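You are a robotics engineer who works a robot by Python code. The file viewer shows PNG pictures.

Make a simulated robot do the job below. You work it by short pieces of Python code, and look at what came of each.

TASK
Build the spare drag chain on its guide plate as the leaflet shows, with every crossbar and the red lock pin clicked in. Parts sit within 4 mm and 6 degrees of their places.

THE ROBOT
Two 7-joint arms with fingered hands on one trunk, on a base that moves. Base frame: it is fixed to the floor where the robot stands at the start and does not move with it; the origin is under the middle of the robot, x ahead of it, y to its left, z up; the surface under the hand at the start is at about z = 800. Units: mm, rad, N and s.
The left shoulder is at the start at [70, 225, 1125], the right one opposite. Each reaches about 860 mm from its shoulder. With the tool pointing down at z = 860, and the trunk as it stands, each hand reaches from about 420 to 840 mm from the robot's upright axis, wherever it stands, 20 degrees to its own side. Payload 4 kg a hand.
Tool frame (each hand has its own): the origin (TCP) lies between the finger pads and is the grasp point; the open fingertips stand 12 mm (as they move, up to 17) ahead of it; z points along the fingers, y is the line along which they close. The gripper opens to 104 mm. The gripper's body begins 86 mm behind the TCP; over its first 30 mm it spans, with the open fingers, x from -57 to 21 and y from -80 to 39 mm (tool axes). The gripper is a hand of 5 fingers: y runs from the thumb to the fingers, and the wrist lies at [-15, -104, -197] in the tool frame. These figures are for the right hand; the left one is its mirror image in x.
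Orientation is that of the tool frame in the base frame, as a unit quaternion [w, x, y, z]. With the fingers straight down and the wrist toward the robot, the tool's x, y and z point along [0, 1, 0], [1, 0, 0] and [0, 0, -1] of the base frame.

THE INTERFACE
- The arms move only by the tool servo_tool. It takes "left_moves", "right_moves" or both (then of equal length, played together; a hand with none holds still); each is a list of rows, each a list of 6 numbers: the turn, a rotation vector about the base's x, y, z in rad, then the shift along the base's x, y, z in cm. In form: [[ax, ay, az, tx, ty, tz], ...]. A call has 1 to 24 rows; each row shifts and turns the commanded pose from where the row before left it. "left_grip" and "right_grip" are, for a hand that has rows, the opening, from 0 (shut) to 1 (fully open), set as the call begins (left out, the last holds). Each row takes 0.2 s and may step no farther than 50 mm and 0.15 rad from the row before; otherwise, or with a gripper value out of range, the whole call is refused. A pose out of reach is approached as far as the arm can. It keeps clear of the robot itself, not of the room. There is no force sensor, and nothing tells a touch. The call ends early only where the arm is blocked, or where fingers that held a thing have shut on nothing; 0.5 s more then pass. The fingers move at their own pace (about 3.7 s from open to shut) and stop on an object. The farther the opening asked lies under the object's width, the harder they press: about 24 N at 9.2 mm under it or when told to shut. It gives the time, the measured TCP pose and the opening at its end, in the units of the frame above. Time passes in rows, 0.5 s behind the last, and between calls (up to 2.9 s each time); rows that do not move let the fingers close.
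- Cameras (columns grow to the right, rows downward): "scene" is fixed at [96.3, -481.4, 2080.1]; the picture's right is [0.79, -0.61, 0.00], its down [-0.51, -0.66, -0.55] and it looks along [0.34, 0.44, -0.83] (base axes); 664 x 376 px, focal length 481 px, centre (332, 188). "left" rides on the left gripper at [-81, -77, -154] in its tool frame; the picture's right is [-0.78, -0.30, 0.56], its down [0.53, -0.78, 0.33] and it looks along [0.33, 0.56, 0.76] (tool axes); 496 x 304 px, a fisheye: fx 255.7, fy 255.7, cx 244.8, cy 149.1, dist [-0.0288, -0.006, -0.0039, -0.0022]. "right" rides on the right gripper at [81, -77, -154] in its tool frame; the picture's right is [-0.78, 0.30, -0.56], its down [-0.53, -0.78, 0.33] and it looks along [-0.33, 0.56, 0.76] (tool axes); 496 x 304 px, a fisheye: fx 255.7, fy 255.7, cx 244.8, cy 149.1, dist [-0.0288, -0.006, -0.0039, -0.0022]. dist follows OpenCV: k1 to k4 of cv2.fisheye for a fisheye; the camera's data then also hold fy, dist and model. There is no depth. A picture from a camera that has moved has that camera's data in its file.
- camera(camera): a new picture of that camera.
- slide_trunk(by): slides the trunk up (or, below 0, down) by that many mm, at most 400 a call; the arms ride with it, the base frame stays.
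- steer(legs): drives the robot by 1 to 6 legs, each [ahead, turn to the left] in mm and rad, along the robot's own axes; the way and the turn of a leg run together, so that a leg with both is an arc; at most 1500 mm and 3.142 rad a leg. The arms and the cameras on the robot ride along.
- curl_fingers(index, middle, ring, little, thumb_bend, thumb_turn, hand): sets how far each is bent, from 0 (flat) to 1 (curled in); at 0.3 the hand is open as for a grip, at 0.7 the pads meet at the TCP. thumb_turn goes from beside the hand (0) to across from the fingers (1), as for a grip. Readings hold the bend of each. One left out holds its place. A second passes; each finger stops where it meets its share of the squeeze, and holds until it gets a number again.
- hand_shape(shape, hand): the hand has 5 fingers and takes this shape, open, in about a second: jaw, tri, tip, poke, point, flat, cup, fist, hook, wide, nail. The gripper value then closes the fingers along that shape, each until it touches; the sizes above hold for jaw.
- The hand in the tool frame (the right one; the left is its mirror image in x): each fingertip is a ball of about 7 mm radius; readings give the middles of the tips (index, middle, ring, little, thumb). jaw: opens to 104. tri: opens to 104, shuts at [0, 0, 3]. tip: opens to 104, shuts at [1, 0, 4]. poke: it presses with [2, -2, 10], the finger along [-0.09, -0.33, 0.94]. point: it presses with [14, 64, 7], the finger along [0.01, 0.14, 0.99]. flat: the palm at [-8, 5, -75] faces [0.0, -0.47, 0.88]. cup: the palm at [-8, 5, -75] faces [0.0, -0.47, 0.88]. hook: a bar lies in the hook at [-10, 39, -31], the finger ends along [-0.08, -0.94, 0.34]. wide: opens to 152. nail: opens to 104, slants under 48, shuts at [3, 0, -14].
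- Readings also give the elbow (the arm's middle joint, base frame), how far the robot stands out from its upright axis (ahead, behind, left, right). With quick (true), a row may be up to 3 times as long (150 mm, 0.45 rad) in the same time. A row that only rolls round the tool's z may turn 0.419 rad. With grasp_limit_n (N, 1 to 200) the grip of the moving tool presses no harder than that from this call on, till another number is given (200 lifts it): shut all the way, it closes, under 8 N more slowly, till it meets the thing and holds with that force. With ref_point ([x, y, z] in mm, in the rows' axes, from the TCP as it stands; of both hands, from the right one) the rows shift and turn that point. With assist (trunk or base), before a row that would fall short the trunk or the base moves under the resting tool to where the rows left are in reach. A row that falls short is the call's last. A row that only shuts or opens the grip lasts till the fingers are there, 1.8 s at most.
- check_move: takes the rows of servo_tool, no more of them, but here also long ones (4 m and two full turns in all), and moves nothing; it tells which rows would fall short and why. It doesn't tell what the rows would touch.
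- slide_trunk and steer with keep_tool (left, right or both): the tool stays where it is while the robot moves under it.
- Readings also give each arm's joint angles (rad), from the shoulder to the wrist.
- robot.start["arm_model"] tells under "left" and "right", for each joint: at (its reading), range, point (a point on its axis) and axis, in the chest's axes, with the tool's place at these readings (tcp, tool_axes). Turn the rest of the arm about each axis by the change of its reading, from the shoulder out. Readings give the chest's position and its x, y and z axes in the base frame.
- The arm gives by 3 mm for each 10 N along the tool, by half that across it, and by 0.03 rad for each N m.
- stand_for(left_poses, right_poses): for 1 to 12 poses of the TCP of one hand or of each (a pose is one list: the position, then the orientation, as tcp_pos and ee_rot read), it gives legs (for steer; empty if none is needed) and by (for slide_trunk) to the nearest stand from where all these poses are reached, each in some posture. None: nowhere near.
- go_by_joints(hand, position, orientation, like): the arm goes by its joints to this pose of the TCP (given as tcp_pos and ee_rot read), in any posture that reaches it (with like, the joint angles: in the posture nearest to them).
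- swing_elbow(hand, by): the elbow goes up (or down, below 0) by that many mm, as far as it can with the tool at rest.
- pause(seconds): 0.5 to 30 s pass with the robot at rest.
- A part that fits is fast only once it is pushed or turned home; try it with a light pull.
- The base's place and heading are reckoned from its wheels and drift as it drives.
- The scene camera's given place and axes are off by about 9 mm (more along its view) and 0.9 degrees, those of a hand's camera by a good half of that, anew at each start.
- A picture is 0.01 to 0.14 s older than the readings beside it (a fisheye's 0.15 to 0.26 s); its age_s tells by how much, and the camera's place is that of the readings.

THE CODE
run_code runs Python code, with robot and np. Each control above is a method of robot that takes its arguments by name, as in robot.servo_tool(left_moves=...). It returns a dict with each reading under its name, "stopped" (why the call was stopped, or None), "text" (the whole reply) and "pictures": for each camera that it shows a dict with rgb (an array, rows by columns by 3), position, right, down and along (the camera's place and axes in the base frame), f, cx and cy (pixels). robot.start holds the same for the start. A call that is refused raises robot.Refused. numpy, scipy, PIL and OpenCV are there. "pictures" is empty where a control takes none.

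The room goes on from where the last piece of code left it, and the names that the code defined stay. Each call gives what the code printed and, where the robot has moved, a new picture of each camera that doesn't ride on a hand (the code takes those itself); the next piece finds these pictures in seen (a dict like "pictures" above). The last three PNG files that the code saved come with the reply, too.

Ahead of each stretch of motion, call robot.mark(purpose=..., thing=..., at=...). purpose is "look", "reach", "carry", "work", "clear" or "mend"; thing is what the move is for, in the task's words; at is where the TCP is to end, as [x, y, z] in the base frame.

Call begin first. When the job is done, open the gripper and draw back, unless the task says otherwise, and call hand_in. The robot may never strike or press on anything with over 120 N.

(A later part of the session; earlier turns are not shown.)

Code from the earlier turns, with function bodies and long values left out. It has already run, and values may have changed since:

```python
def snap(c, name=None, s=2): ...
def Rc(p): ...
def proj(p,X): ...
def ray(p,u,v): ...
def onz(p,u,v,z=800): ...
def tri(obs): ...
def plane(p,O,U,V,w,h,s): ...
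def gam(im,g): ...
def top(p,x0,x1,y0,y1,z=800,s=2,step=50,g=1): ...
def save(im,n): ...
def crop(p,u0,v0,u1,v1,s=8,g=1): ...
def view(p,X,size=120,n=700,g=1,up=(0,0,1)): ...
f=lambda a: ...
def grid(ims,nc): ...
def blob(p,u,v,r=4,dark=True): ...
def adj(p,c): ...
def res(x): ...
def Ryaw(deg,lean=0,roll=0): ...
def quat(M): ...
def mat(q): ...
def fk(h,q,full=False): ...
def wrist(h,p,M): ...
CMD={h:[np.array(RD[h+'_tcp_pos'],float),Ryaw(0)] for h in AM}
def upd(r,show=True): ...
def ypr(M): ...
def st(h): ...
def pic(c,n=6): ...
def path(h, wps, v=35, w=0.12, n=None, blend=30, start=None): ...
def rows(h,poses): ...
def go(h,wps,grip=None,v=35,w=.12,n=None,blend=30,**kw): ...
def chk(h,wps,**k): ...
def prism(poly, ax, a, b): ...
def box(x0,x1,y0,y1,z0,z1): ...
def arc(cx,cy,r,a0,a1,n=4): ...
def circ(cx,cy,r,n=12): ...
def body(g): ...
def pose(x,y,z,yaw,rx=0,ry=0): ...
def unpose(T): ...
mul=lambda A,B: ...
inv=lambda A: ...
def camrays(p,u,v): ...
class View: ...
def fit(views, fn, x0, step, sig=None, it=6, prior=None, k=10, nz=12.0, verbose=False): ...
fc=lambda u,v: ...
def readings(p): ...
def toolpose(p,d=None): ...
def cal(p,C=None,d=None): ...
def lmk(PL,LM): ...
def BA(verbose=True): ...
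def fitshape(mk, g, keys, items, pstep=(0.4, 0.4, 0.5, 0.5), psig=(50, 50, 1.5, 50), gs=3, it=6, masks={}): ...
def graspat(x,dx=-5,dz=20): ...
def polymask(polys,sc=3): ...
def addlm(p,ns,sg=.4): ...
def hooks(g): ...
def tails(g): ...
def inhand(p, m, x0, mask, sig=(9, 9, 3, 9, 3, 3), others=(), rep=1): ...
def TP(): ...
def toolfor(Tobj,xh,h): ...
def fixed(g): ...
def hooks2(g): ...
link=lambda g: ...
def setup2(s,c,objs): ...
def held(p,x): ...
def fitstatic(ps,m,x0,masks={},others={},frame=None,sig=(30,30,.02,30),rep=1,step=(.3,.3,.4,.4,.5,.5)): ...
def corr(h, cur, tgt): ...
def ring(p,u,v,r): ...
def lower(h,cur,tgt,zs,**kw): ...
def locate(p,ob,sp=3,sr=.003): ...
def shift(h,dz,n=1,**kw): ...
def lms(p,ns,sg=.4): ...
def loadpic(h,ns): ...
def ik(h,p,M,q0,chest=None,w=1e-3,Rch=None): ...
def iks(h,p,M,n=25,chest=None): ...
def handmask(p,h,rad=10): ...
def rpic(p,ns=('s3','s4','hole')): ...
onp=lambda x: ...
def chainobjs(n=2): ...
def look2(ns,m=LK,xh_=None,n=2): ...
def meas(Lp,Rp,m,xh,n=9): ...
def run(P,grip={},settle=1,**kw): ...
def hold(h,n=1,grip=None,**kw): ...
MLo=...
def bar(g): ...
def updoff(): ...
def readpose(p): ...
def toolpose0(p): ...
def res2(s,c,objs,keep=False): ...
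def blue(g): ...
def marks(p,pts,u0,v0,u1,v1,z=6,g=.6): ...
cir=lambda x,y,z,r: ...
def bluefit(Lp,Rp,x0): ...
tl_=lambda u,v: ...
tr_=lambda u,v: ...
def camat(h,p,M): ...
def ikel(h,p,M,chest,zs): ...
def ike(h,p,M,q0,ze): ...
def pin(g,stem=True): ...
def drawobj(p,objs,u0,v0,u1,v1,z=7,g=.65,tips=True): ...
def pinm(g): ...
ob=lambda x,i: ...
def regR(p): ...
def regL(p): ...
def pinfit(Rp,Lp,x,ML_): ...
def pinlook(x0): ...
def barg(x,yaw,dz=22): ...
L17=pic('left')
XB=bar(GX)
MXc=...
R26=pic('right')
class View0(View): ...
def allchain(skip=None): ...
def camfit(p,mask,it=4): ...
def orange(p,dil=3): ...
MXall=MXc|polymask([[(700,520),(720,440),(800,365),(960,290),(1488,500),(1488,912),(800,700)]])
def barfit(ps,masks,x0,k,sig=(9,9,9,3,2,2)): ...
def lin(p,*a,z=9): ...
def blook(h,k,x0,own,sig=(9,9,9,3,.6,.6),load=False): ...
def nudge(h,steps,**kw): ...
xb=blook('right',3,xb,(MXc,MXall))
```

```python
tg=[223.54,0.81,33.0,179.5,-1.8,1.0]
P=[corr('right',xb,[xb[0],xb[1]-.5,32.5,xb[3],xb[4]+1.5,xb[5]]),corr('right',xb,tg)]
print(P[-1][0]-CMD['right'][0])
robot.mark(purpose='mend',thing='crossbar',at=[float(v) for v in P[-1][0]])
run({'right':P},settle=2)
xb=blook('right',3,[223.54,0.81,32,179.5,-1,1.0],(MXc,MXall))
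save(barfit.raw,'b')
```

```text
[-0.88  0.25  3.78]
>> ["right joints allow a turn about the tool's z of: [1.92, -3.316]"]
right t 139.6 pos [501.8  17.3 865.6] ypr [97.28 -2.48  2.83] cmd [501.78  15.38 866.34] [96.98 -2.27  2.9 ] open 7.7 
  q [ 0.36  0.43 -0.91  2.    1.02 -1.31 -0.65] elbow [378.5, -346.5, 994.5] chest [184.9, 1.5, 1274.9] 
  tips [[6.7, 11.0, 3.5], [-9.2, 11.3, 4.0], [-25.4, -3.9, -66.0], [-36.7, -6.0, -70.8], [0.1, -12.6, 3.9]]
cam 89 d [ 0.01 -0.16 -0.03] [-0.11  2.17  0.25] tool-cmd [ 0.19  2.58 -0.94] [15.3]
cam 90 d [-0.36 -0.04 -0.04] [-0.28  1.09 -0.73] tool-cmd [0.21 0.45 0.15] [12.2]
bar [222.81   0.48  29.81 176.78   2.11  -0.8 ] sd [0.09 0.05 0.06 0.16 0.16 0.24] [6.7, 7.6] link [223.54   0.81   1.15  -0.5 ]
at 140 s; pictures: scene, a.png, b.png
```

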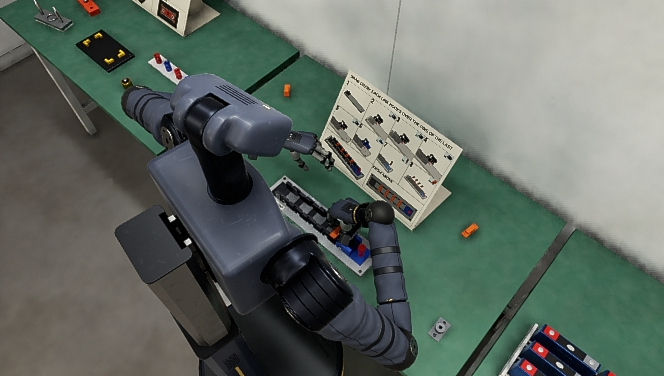

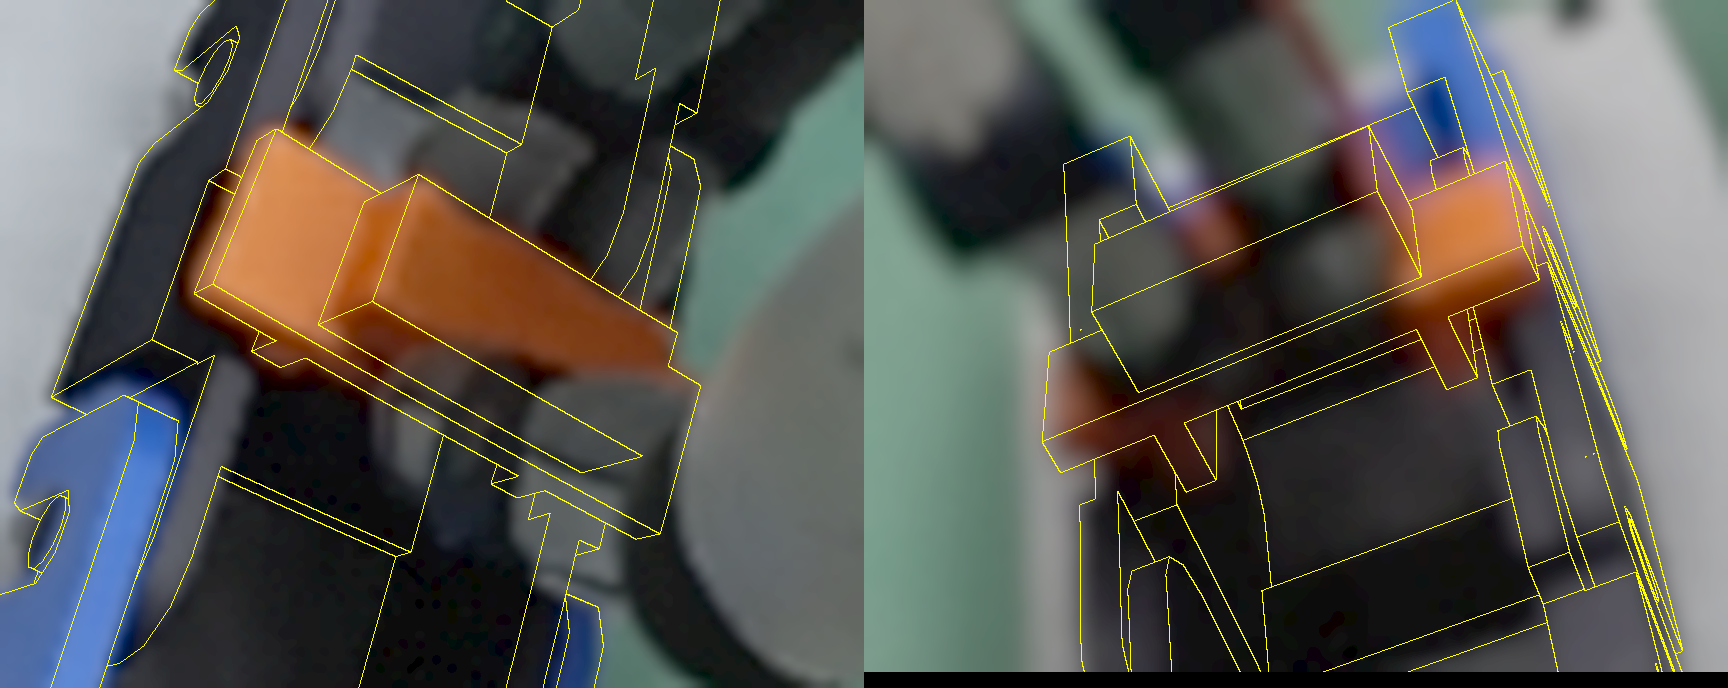

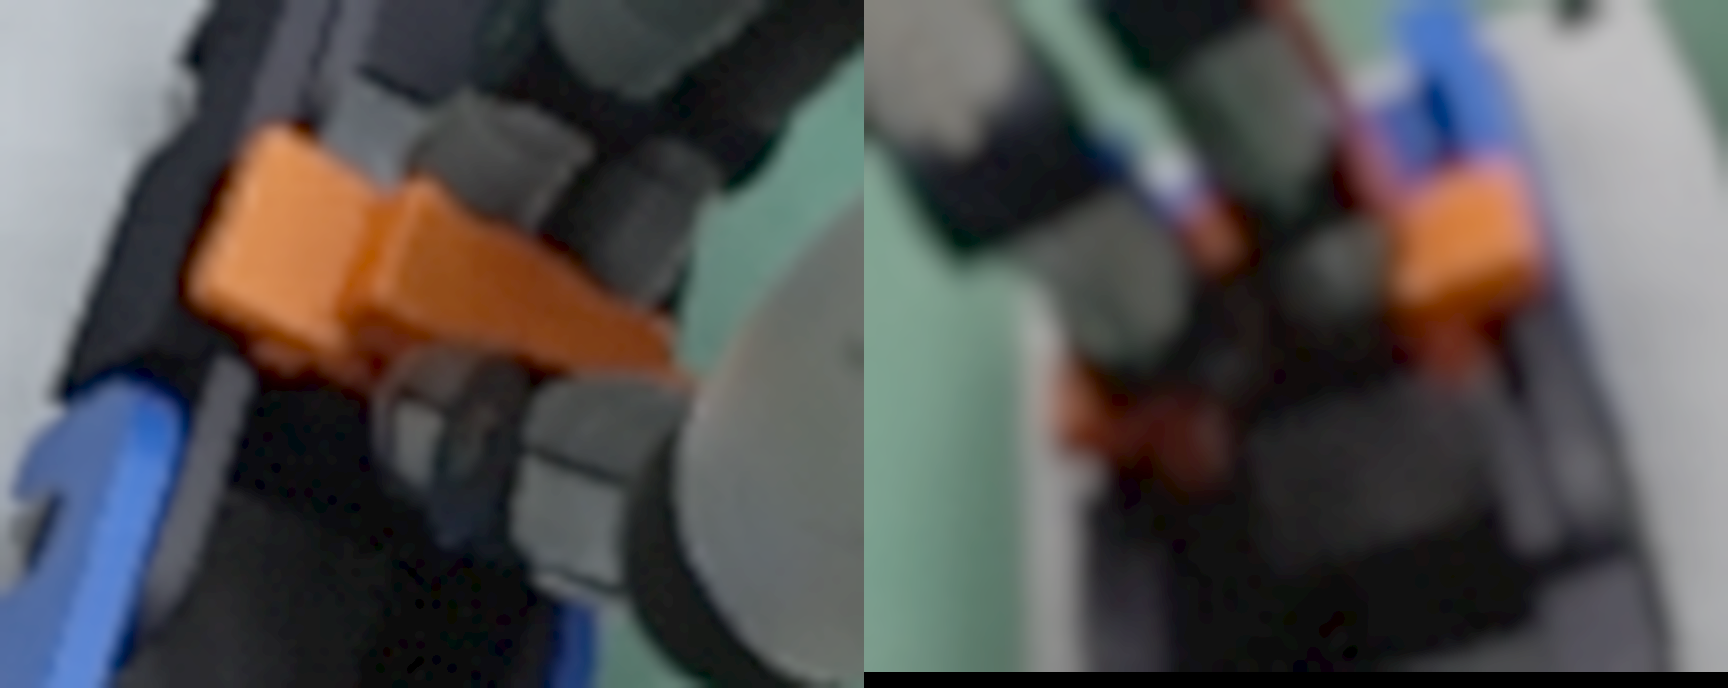

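```python
tg=[223.5,0.75,26.0,178.8,0.6,0.0]
P=[corr('right',xb,[*tg[:2],z,*tg[3:]]) for z in (28.5,25.5)]
print(P[-1][0]-CMD['right'][0])
robot.mark(purpose='carry',thing='crossbar',at=[float(v) for v in P[-1][0]])
run({'right':P},settle=2)
xb=blook('right',3,[223.54,0.81,26.5,179,0.5,0.0],(MXc,MXall))
save(barfit.raw,'b')
```

```text
[-0.22 -0.45 -4.34]
>> ["right joints allow a turn about the tool's z of: [1.92, -3.316]"]
right t 140.7 pos [502.6  17.1 863. ] ypr [99.27 -1.49  1.37] cmd [501.56  14.93 862.01] [99.05 -1.47  1.39] open 7.7 
  q [ 0.37  0.43 -0.93  2.    1.   -1.32 -0.67] elbow [379.3, -347.2, 994.4] chest [185.0, 1.6, 1274.9] 
  tips [[6.7, 11.0, 3.5], [-9.2, 11.3, 4.0], [-25.4, -3.9, -66.0], [-36.7, -6.0, -70.8], [0.1, -12.6, 3.9]]
cam 91 d [-0.17 -0.27  0.14] [-0.86  1.76 -0.3 ] tool-cmd [-0.24  2.3  -0.38] [15.0]
cam 92 d [-0.37 -0.1  -0.03] [-0.44  1.14 -0.93] tool-cmd [ 0.05  0.5  -0.05] [12.3]
bar [223.81   0.09  26.43 178.88   1.07  -0.25] sd [0.1  0.06 0.08 0.16 0.18 0.25] [6.5, 8.2] link [223.54   0.81   1.15  -0.5 ]
at 141 s; pictures: scene, a.png, b.png
```

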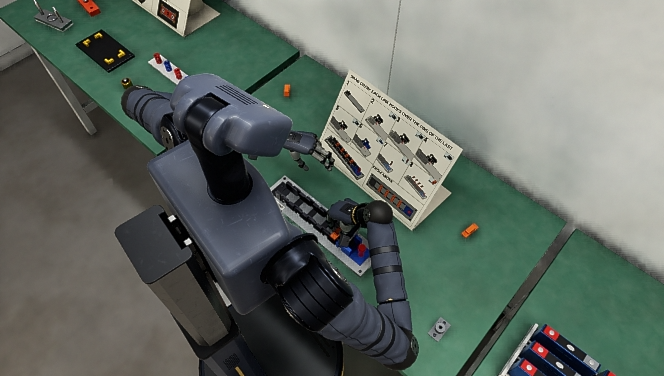

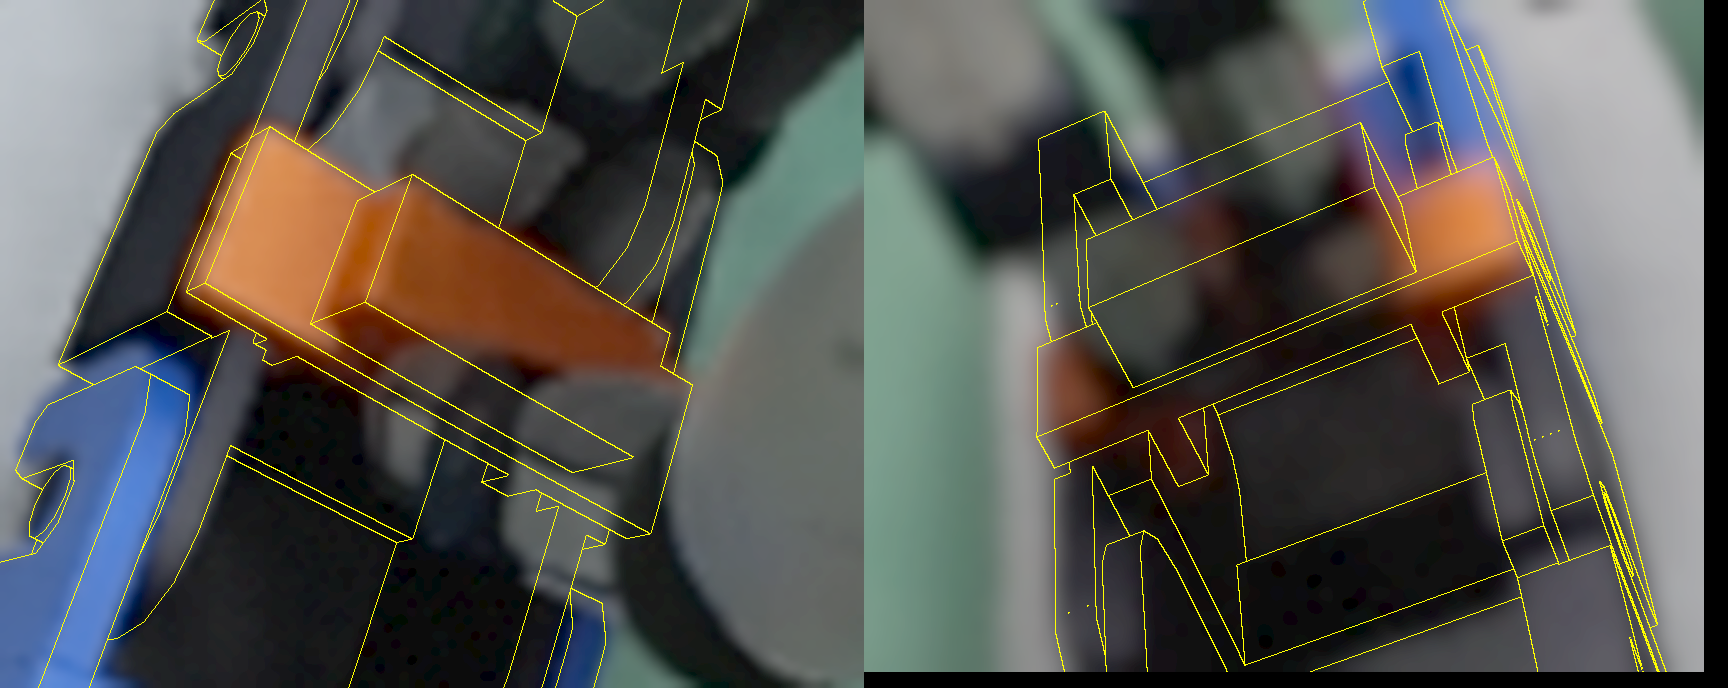

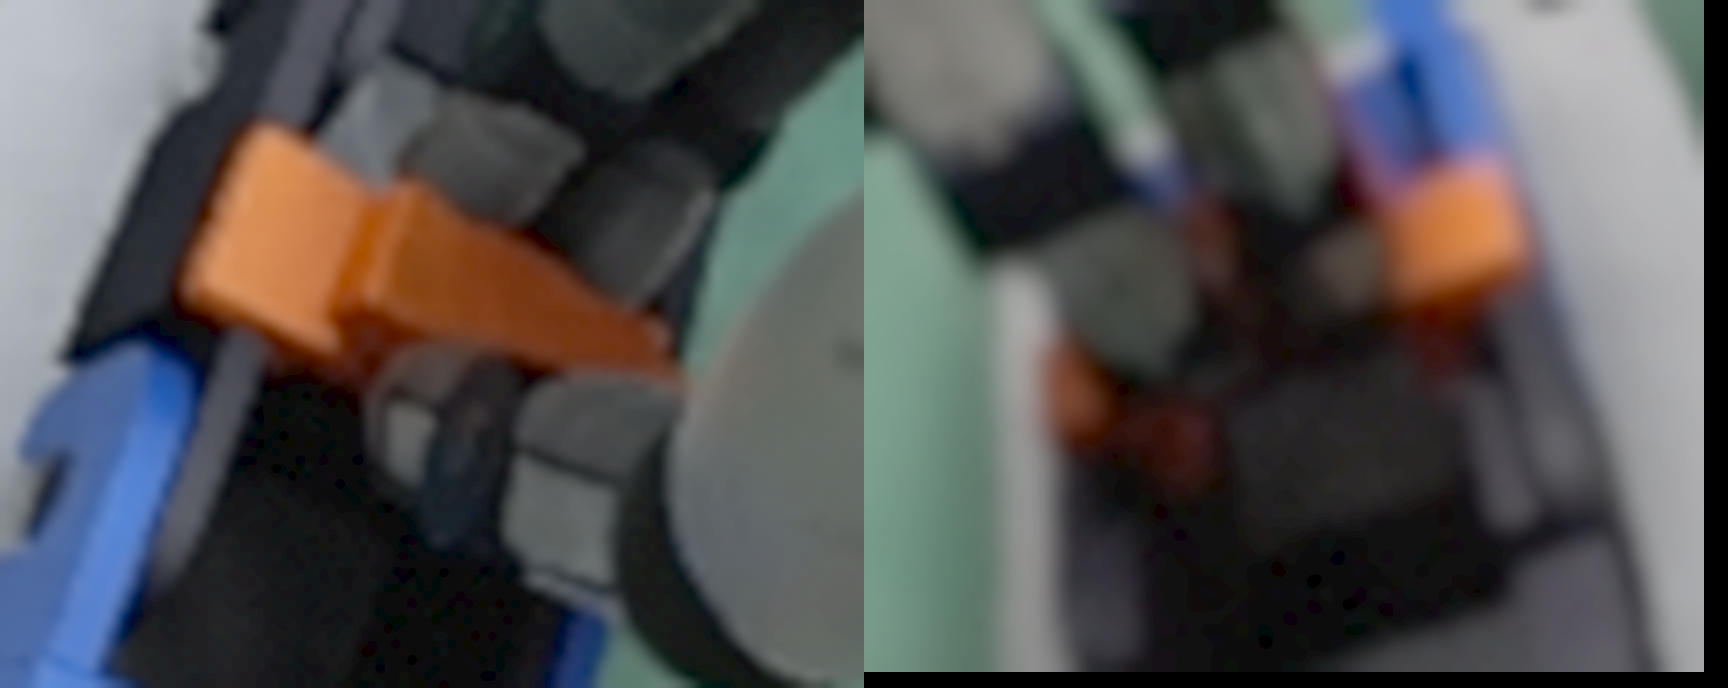

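```python
tg=[223.6,0.5,21.3,179.3,0.5,0.0]
P=[corr('right',xb,[*tg[:2],z,*tg[3:]]) for z in (24.8,23,21.0)]
print(P[-1][0]-CMD['right'][0])
robot.mark(purpose='work',thing='crossbar',at=[float(v) for v in P[-1][0]])
run({'right':P},settle=2)
xb=blook('right',3,[223.54,0.6,23,179,0.5,0.0],(MXc,MXall))
save(barfit.raw,'b')
```

```text
[ 0.14  0.33 -5.44]
>> ["right joints allow a turn about the tool's z of: [1.92, -3.316]"]
right t 141.8 pos [501.3  17.  860. ] ypr [99.86 -1.44  0.68] cmd [501.7   15.26 856.57] [99.48 -1.22  0.82] open 7.7 
  q [ 0.36  0.43 -0.94  1.99  1.   -1.3  -0.69] elbow [377.4, -349.3, 992.9] chest [184.6, 1.3, 1274.9] 
  tips [[6.7, 11.0, 3.5], [-9.2, 11.3, 4.0], [-25.4, -3.9, -66.0], [-36.7, -6.0, -70.8], [0.1, -12.6, 3.9]]
cam 93 d [ 0.01 -0.24  0.11] [-0.55  1.86 -0.11] tool-cmd [-0.4   1.91  2.  ] [15.5]
cam 94 d [-0.26  0.04 -0.02] [-0.78  0.85 -0.58] tool-cmd [-0.29  0.21  0.3 ] [12.4]
bar [223.68   0.15  23.07 179.17   1.42   0.24] sd [0.09 0.06 0.07 0.16 0.18 0.23] [6.9, 7.6] link [223.54   0.81   1.15  -0.5 ]
at 142 s; pictures: scene, a.png, b.png
```

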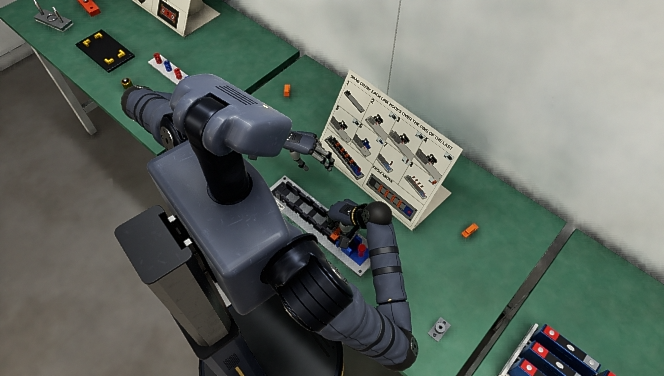

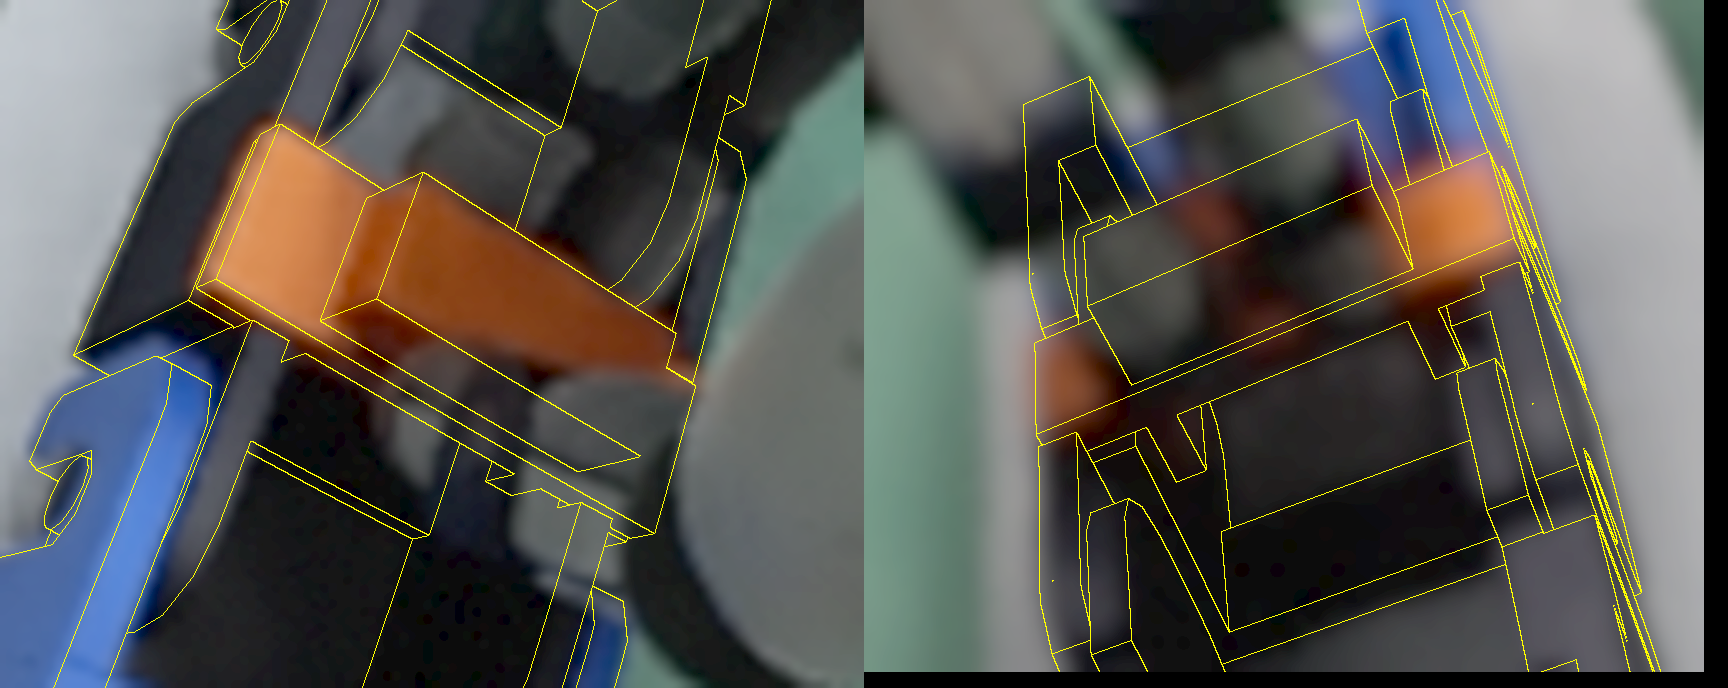

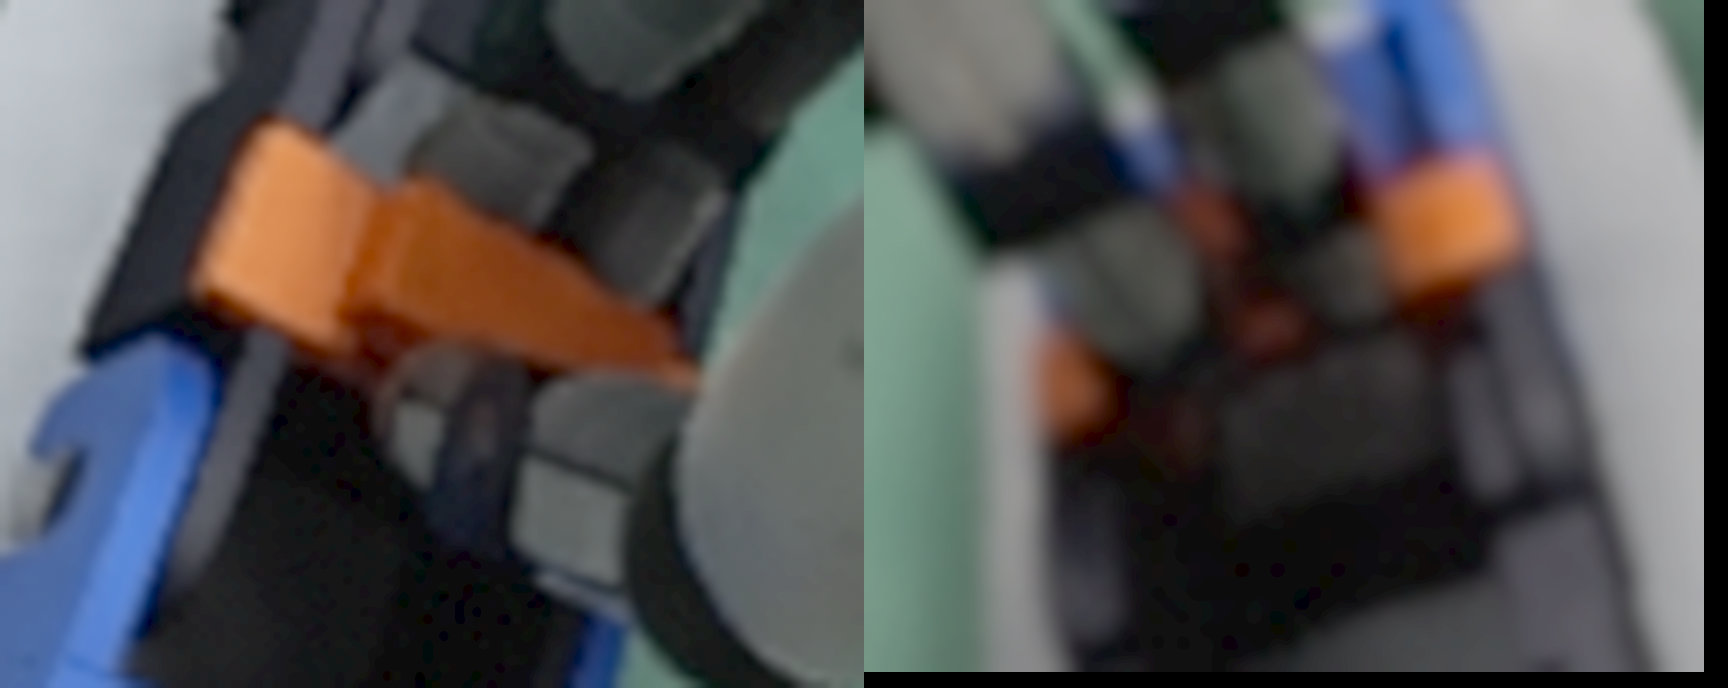

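```python
robot.mark(purpose='work',thing='crossbar',at=[float(v) for v in CMD['right'][0]+[0,0,-6]])
shift('right',-6,2) ; hold('right',1)
xb=blook('right',3,[223.54,0.4,22,179,0.5,0.0],(MXc,MXall),load=True)
save(barfit.raw,'b')
```

```text
>> ["right joints allow a turn about the tool's z of: [1.92, -3.316]"]
right t 142.6 pos [501.8  17.1 858.9] ypr [99.87 -1.64  0.32] cmd [501.7   15.26 850.57] [99.48 -1.22  0.82] open 7.7 
  q [ 0.36  0.44 -0.94  1.99  1.   -1.29 -0.69] elbow [374.7, -350.3, 994.7] chest [185.2, 0.2, 1274.3] 
  tips [[6.7, 11.0, 3.5], [-9.1, 10.8, 2.7], [-25.4, -3.9, -66.0], [-36.7, -6.0, -70.8], [-0.8, -12.1, 2.8]]
>> ["right joints allow a turn about the tool's z of: [1.92, -3.316]"]
right t 142.9 pos [501.8  17.2 858.9] ypr [99.87 -1.64  0.32] cmd [501.7   15.26 850.57] [99.48 -1.22  0.82] open 7.7 
  q [ 0.36  0.44 -0.94  1.99  0.99 -1.29 -0.69] elbow [375.6, -348.1, 992.9] chest [185.2, 0.2, 1274.2] 
  tips [[6.7, 11.0, 3.5], [-9.1, 10.8, 2.7], [-25.4, -3.9, -66.0], [-36.7, -6.0, -70.8], [-0.8, -12.1, 2.8]]
cam 95 d [ 0.05 -0.26  0.07] [-0.71  1.81  0.15] tool-cmd [-0.88  1.65  7.47] [15.0]
cam 96 d [-0.25  0.04 -0.03] [-0.95  0.77 -0.68] tool-cmd [-0.46  0.14  0.2 ] [11.8]
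bar [223.81   0.15  22.93 179.8    1.78   0.03] sd [0.1  0.06 0.09 0.16 0.2  0.25] [6.9, 9.0] link [223.54   0.81   1.15  -0.5 ]
at 143 s; pictures: scene, a.png, b.png
```

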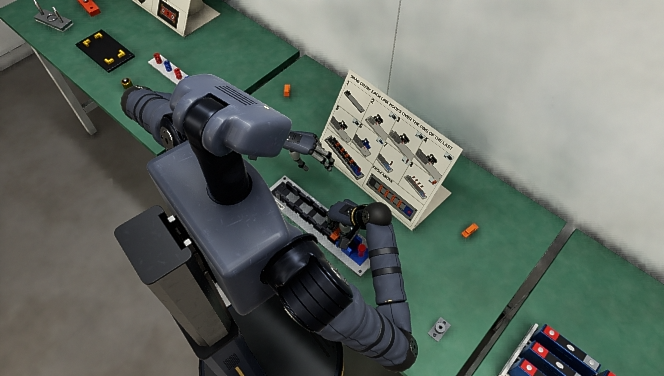

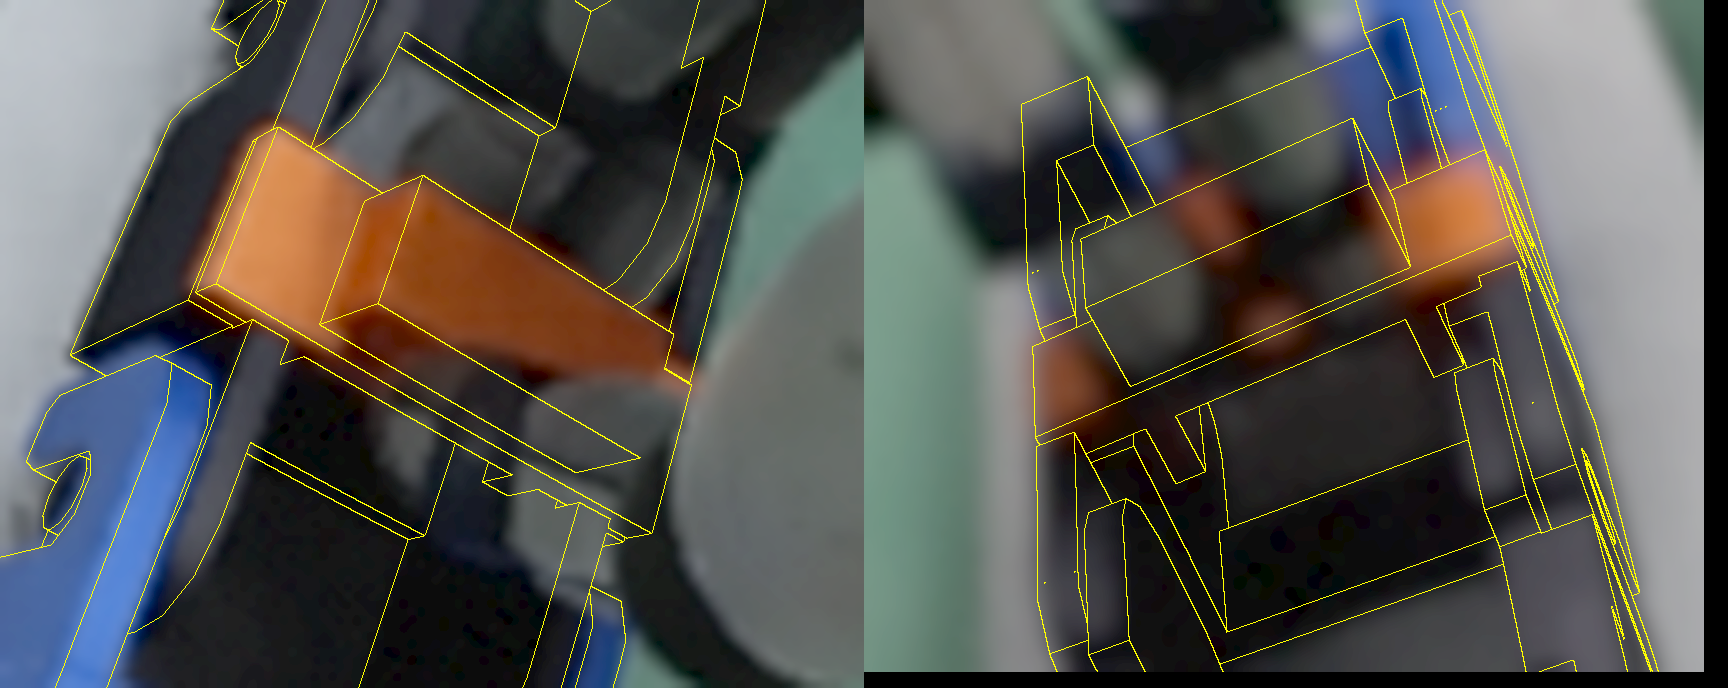

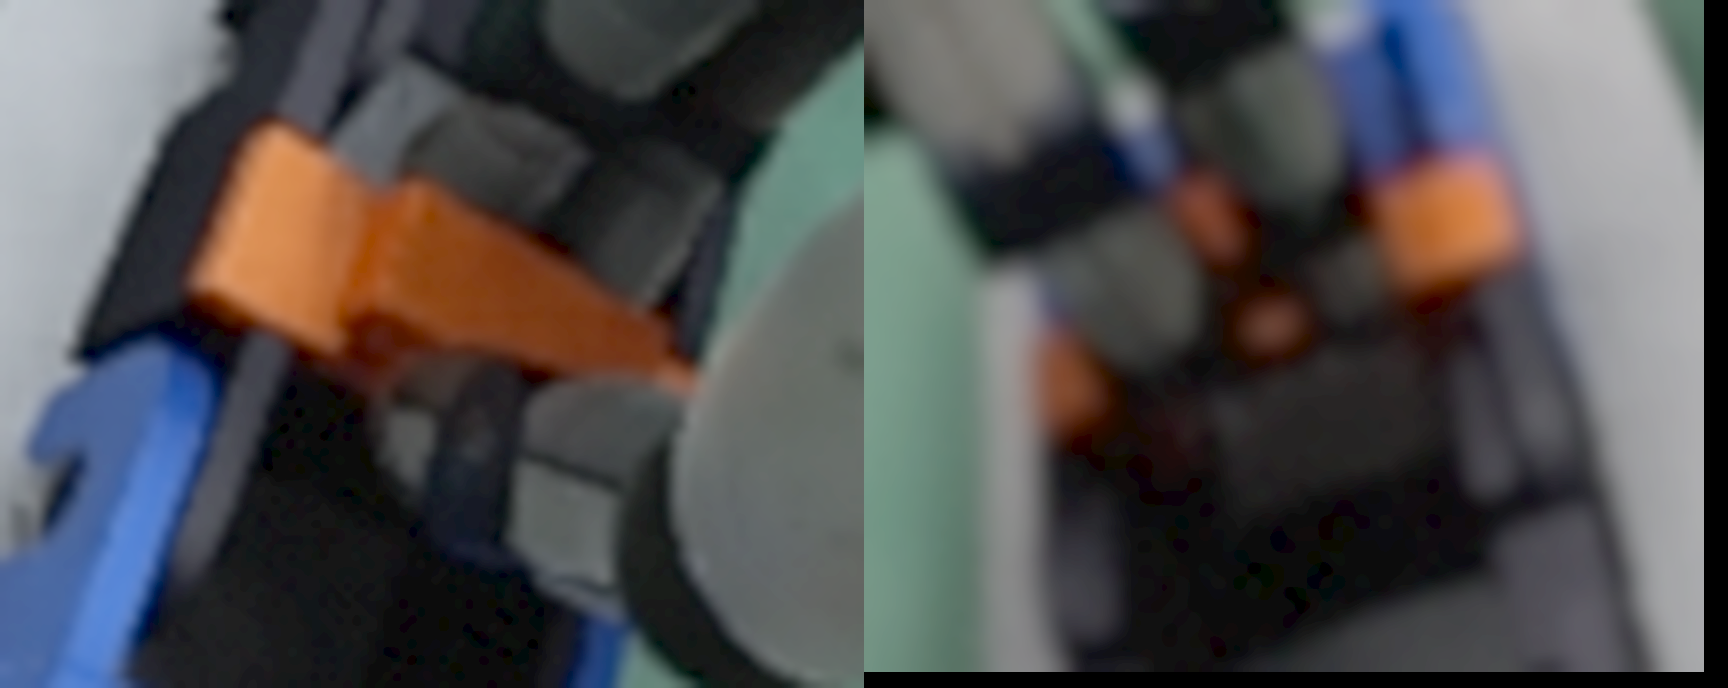

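```python
A,B=blook.p
def lum(p):
    q=dict(p); g=(p['rgb'].astype(float)@[.299,.587,.114]).round().astype(np.uint8); q['rgb']=np.dstack([g]*3); return q
save(grid([crop(lum(A),180,150,290,240,9,.5),crop(lum(B),345,55,405,110,15,.5)],2),'a')
print(XB if not hasattr(XB,'shape') else XB.shape)
```

```text
[(array([[ 0., -1.,  0.],
       [ 1., -0.,  0.],
       [ 0.,  1.,  0.],
       [-1., -0.,  0.],
       [ 0.,  0.,  1.],
       [ 0.,  0., -1.]]), array([27.32,  8.78, 27.32,  8.78, 12.  , -8.  ]), array([[ -8.78, -27.32,   8.  ],
       [  8.78, -27.32,   8.  ],
       [  8.78,  27.32,   8.  ],
       [ -8.78,  27.32,   8.  ],
       [ -8.78, -27.32,  12.  ],
       [  8.78, -27.32,  12.  ],
       [  8.78,  27.32,  12.  ],
       [ -8.78,  27.32,  12.  ]])), (array([[ 0., -1.,  0.],
       [ 1., -0.,  0.],
       [ 0.,  1.,  0.],
       [-1., -0.,  0.],
       [ 0.,  0.,  1.],
       [ 0.,  0., -1.]]), array([ 16.14,   6.95,  16.14,   6.95,  22.  , -11.  ]), array([[ -6.95, -16.14,  11.  ],
       [  6.95, -16.14,  11.  ],
       [  6.95,  16.14,  11.  ],
       [ -6.95,  16.14,  11.  ],
       [ -6.95, -16.14,  22.  ],
       [  6.95, -16.14,  22.  ],
       [  6.95,  16.14,  22.  ],
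       [ -6.95,  16.14,  22.  ]])), (array([[ 0., -1.,  0.],
       [ 1., -0.,  0.],
       [ 0.,  1.,  0.],
       [-1., -0.,  0.],
       [ 0.,  0.,  1.],
       [ 0.,  0., -1.]]), array([-13.3,   7.5,  16.8,   7.5,   9. ,   0. ]), array([[-7.5, 13.3,  0. ],
       [ 7.5, 13.3,  0. ],
       [ 7.5, 16.8,  0. ],
       [-7.5, 16.8,  0. ],
       [-7.5, 13.3,  9. ],
       [ 7.5, 13.3,  9. ],
       [ 7.5, 16.8,  9. ],
       [-7.5, 16.8,  9. ]])), (array([[ 0., -1.,  0.],
       [ 1., -0.,  0.],
       [ 0.,  1.,  0.],
       [-1., -0.,  0.],
       [ 0.,  0.,  1.],
       [ 0.,  0., -1.]]), array([ 16.8,   7.5, -13.3,   7.5,   9. ,   0. ]), array([[ -7.5, -16.8,   0. ],
       [  7.5, -16.8,   0. ],
       [  7.5, -13.3,   0. ],
       [ -7.5, -13.3,   0. ],
       [ -7.5, -16.8,   9. ],
       [  7.5, -16.8,   9. ],
       [  7.5, -13.3,   9. ],
       [ -7.5, -13.3,   9. ]]))]
at 143 s; pictures: a.png
```

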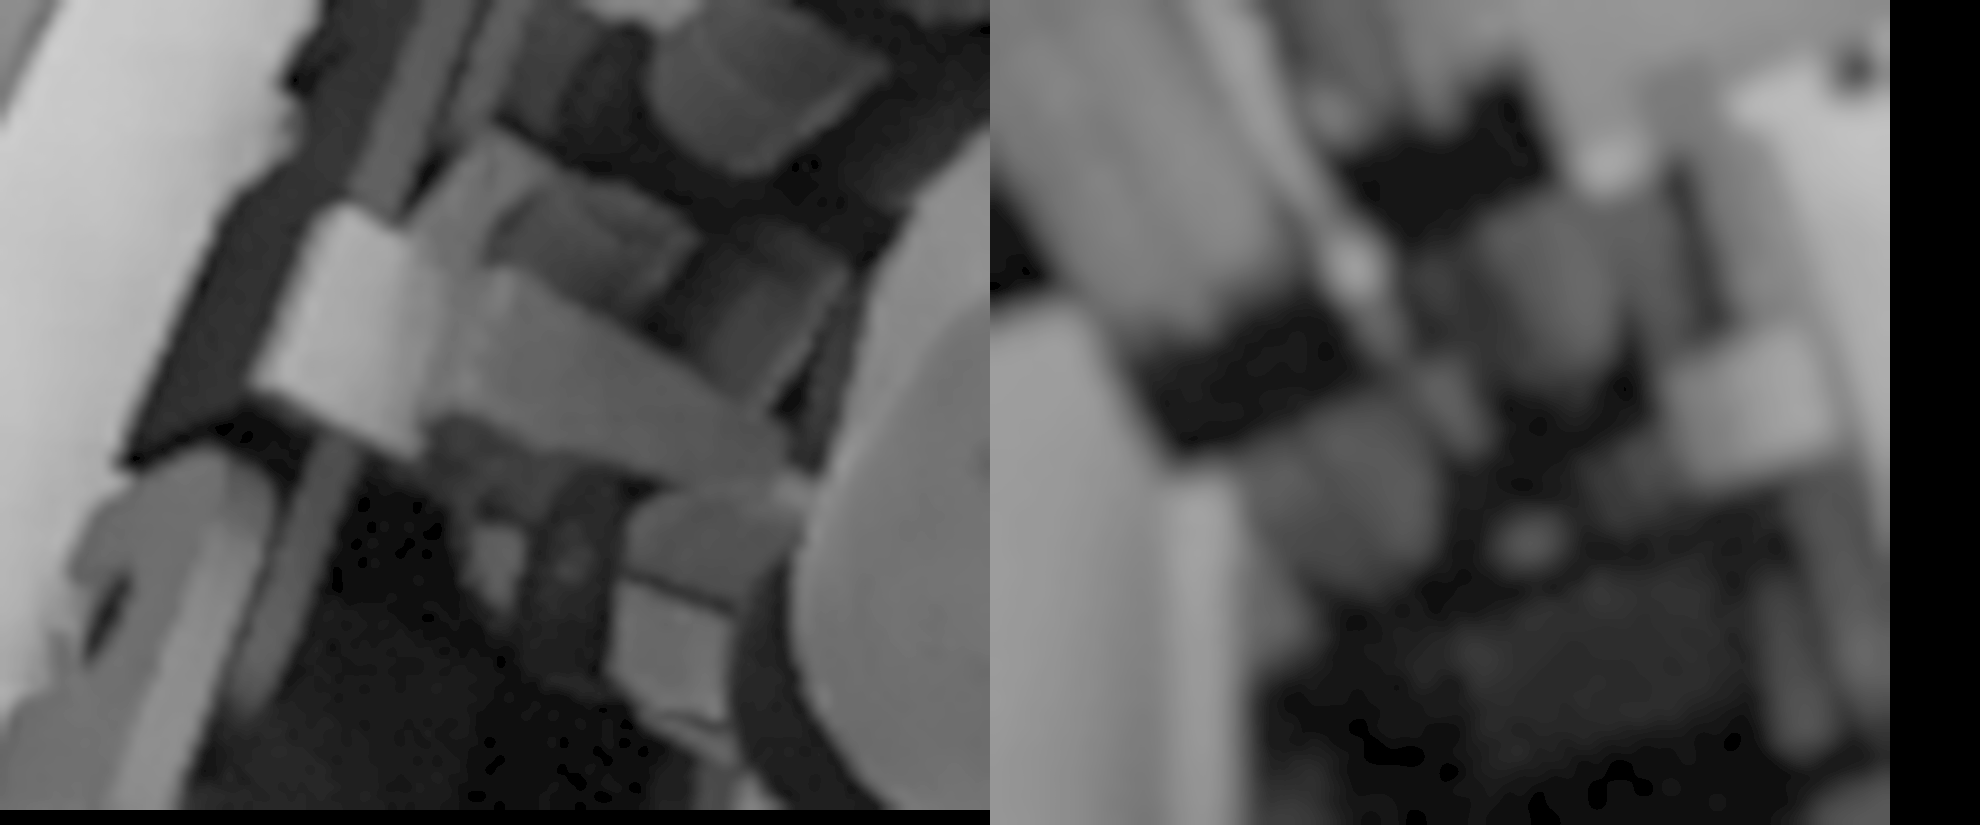

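```python
P1=blook.p
robot.mark(purpose='work',thing='crossbar',at=[float(v) for v in CMD['right'][0]+[0,0,-4]])
shift('right',-4,1,settle=2)
xb=blook('right',3,[223.54,0.4,22,179,0.5,0.0],(MXc,MXall),load=True)
A,B=blook.p
save(grid([crop(lum(P1[0]),180,150,290,240,8,.5),crop(lum(P1[1]),345,55,405,105,14,.5),crop(lum(A),180,150,290,240,8,.5),crop(lum(B),345,55,405,105,14,.5)],2),'b')
```

```text
>> ["right joints allow a turn about the tool's z of: [1.92, -3.316]"]
right t 143.8 pos [502.2  18.  857.9] ypr [99.64 -1.75  0.31] cmd [501.7   15.26 846.57] [99.48 -1.22  0.82] open 9.6 
  q [ 0.36  0.43 -0.94  1.98  0.99 -1.29 -0.7 ] elbow [375.9, -346.3, 991.5] chest [184.7, 0.3, 1274.2] 
  tips [[8.2, 9.8, 4.7], [-7.7, 10.8, 2.9], [-25.4, -3.9, -66.0], [-36.7, -6.0, -70.8], [-0.6, -12.0, 2.5]]
cam 97 d [ 0.08 -0.37  0.15] [-0.38  2.07 -0.27] tool-cmd [ 0.08  2.91 10.21] [15.4]
cam 98 d [-0.3   0.06 -0.03] [-0.97  0.96 -0.76] tool-cmd [-0.48  0.33  0.12] [12.2]
bar [223.3    0.    23.11 180.04   1.47  -0.38] sd [0.1  0.06 0.09 0.16 0.19 0.24] [7.0, 7.9] link [223.54   0.81   1.15  -0.5 ]
at 144 s; pictures: scene, a.png, b.png
```

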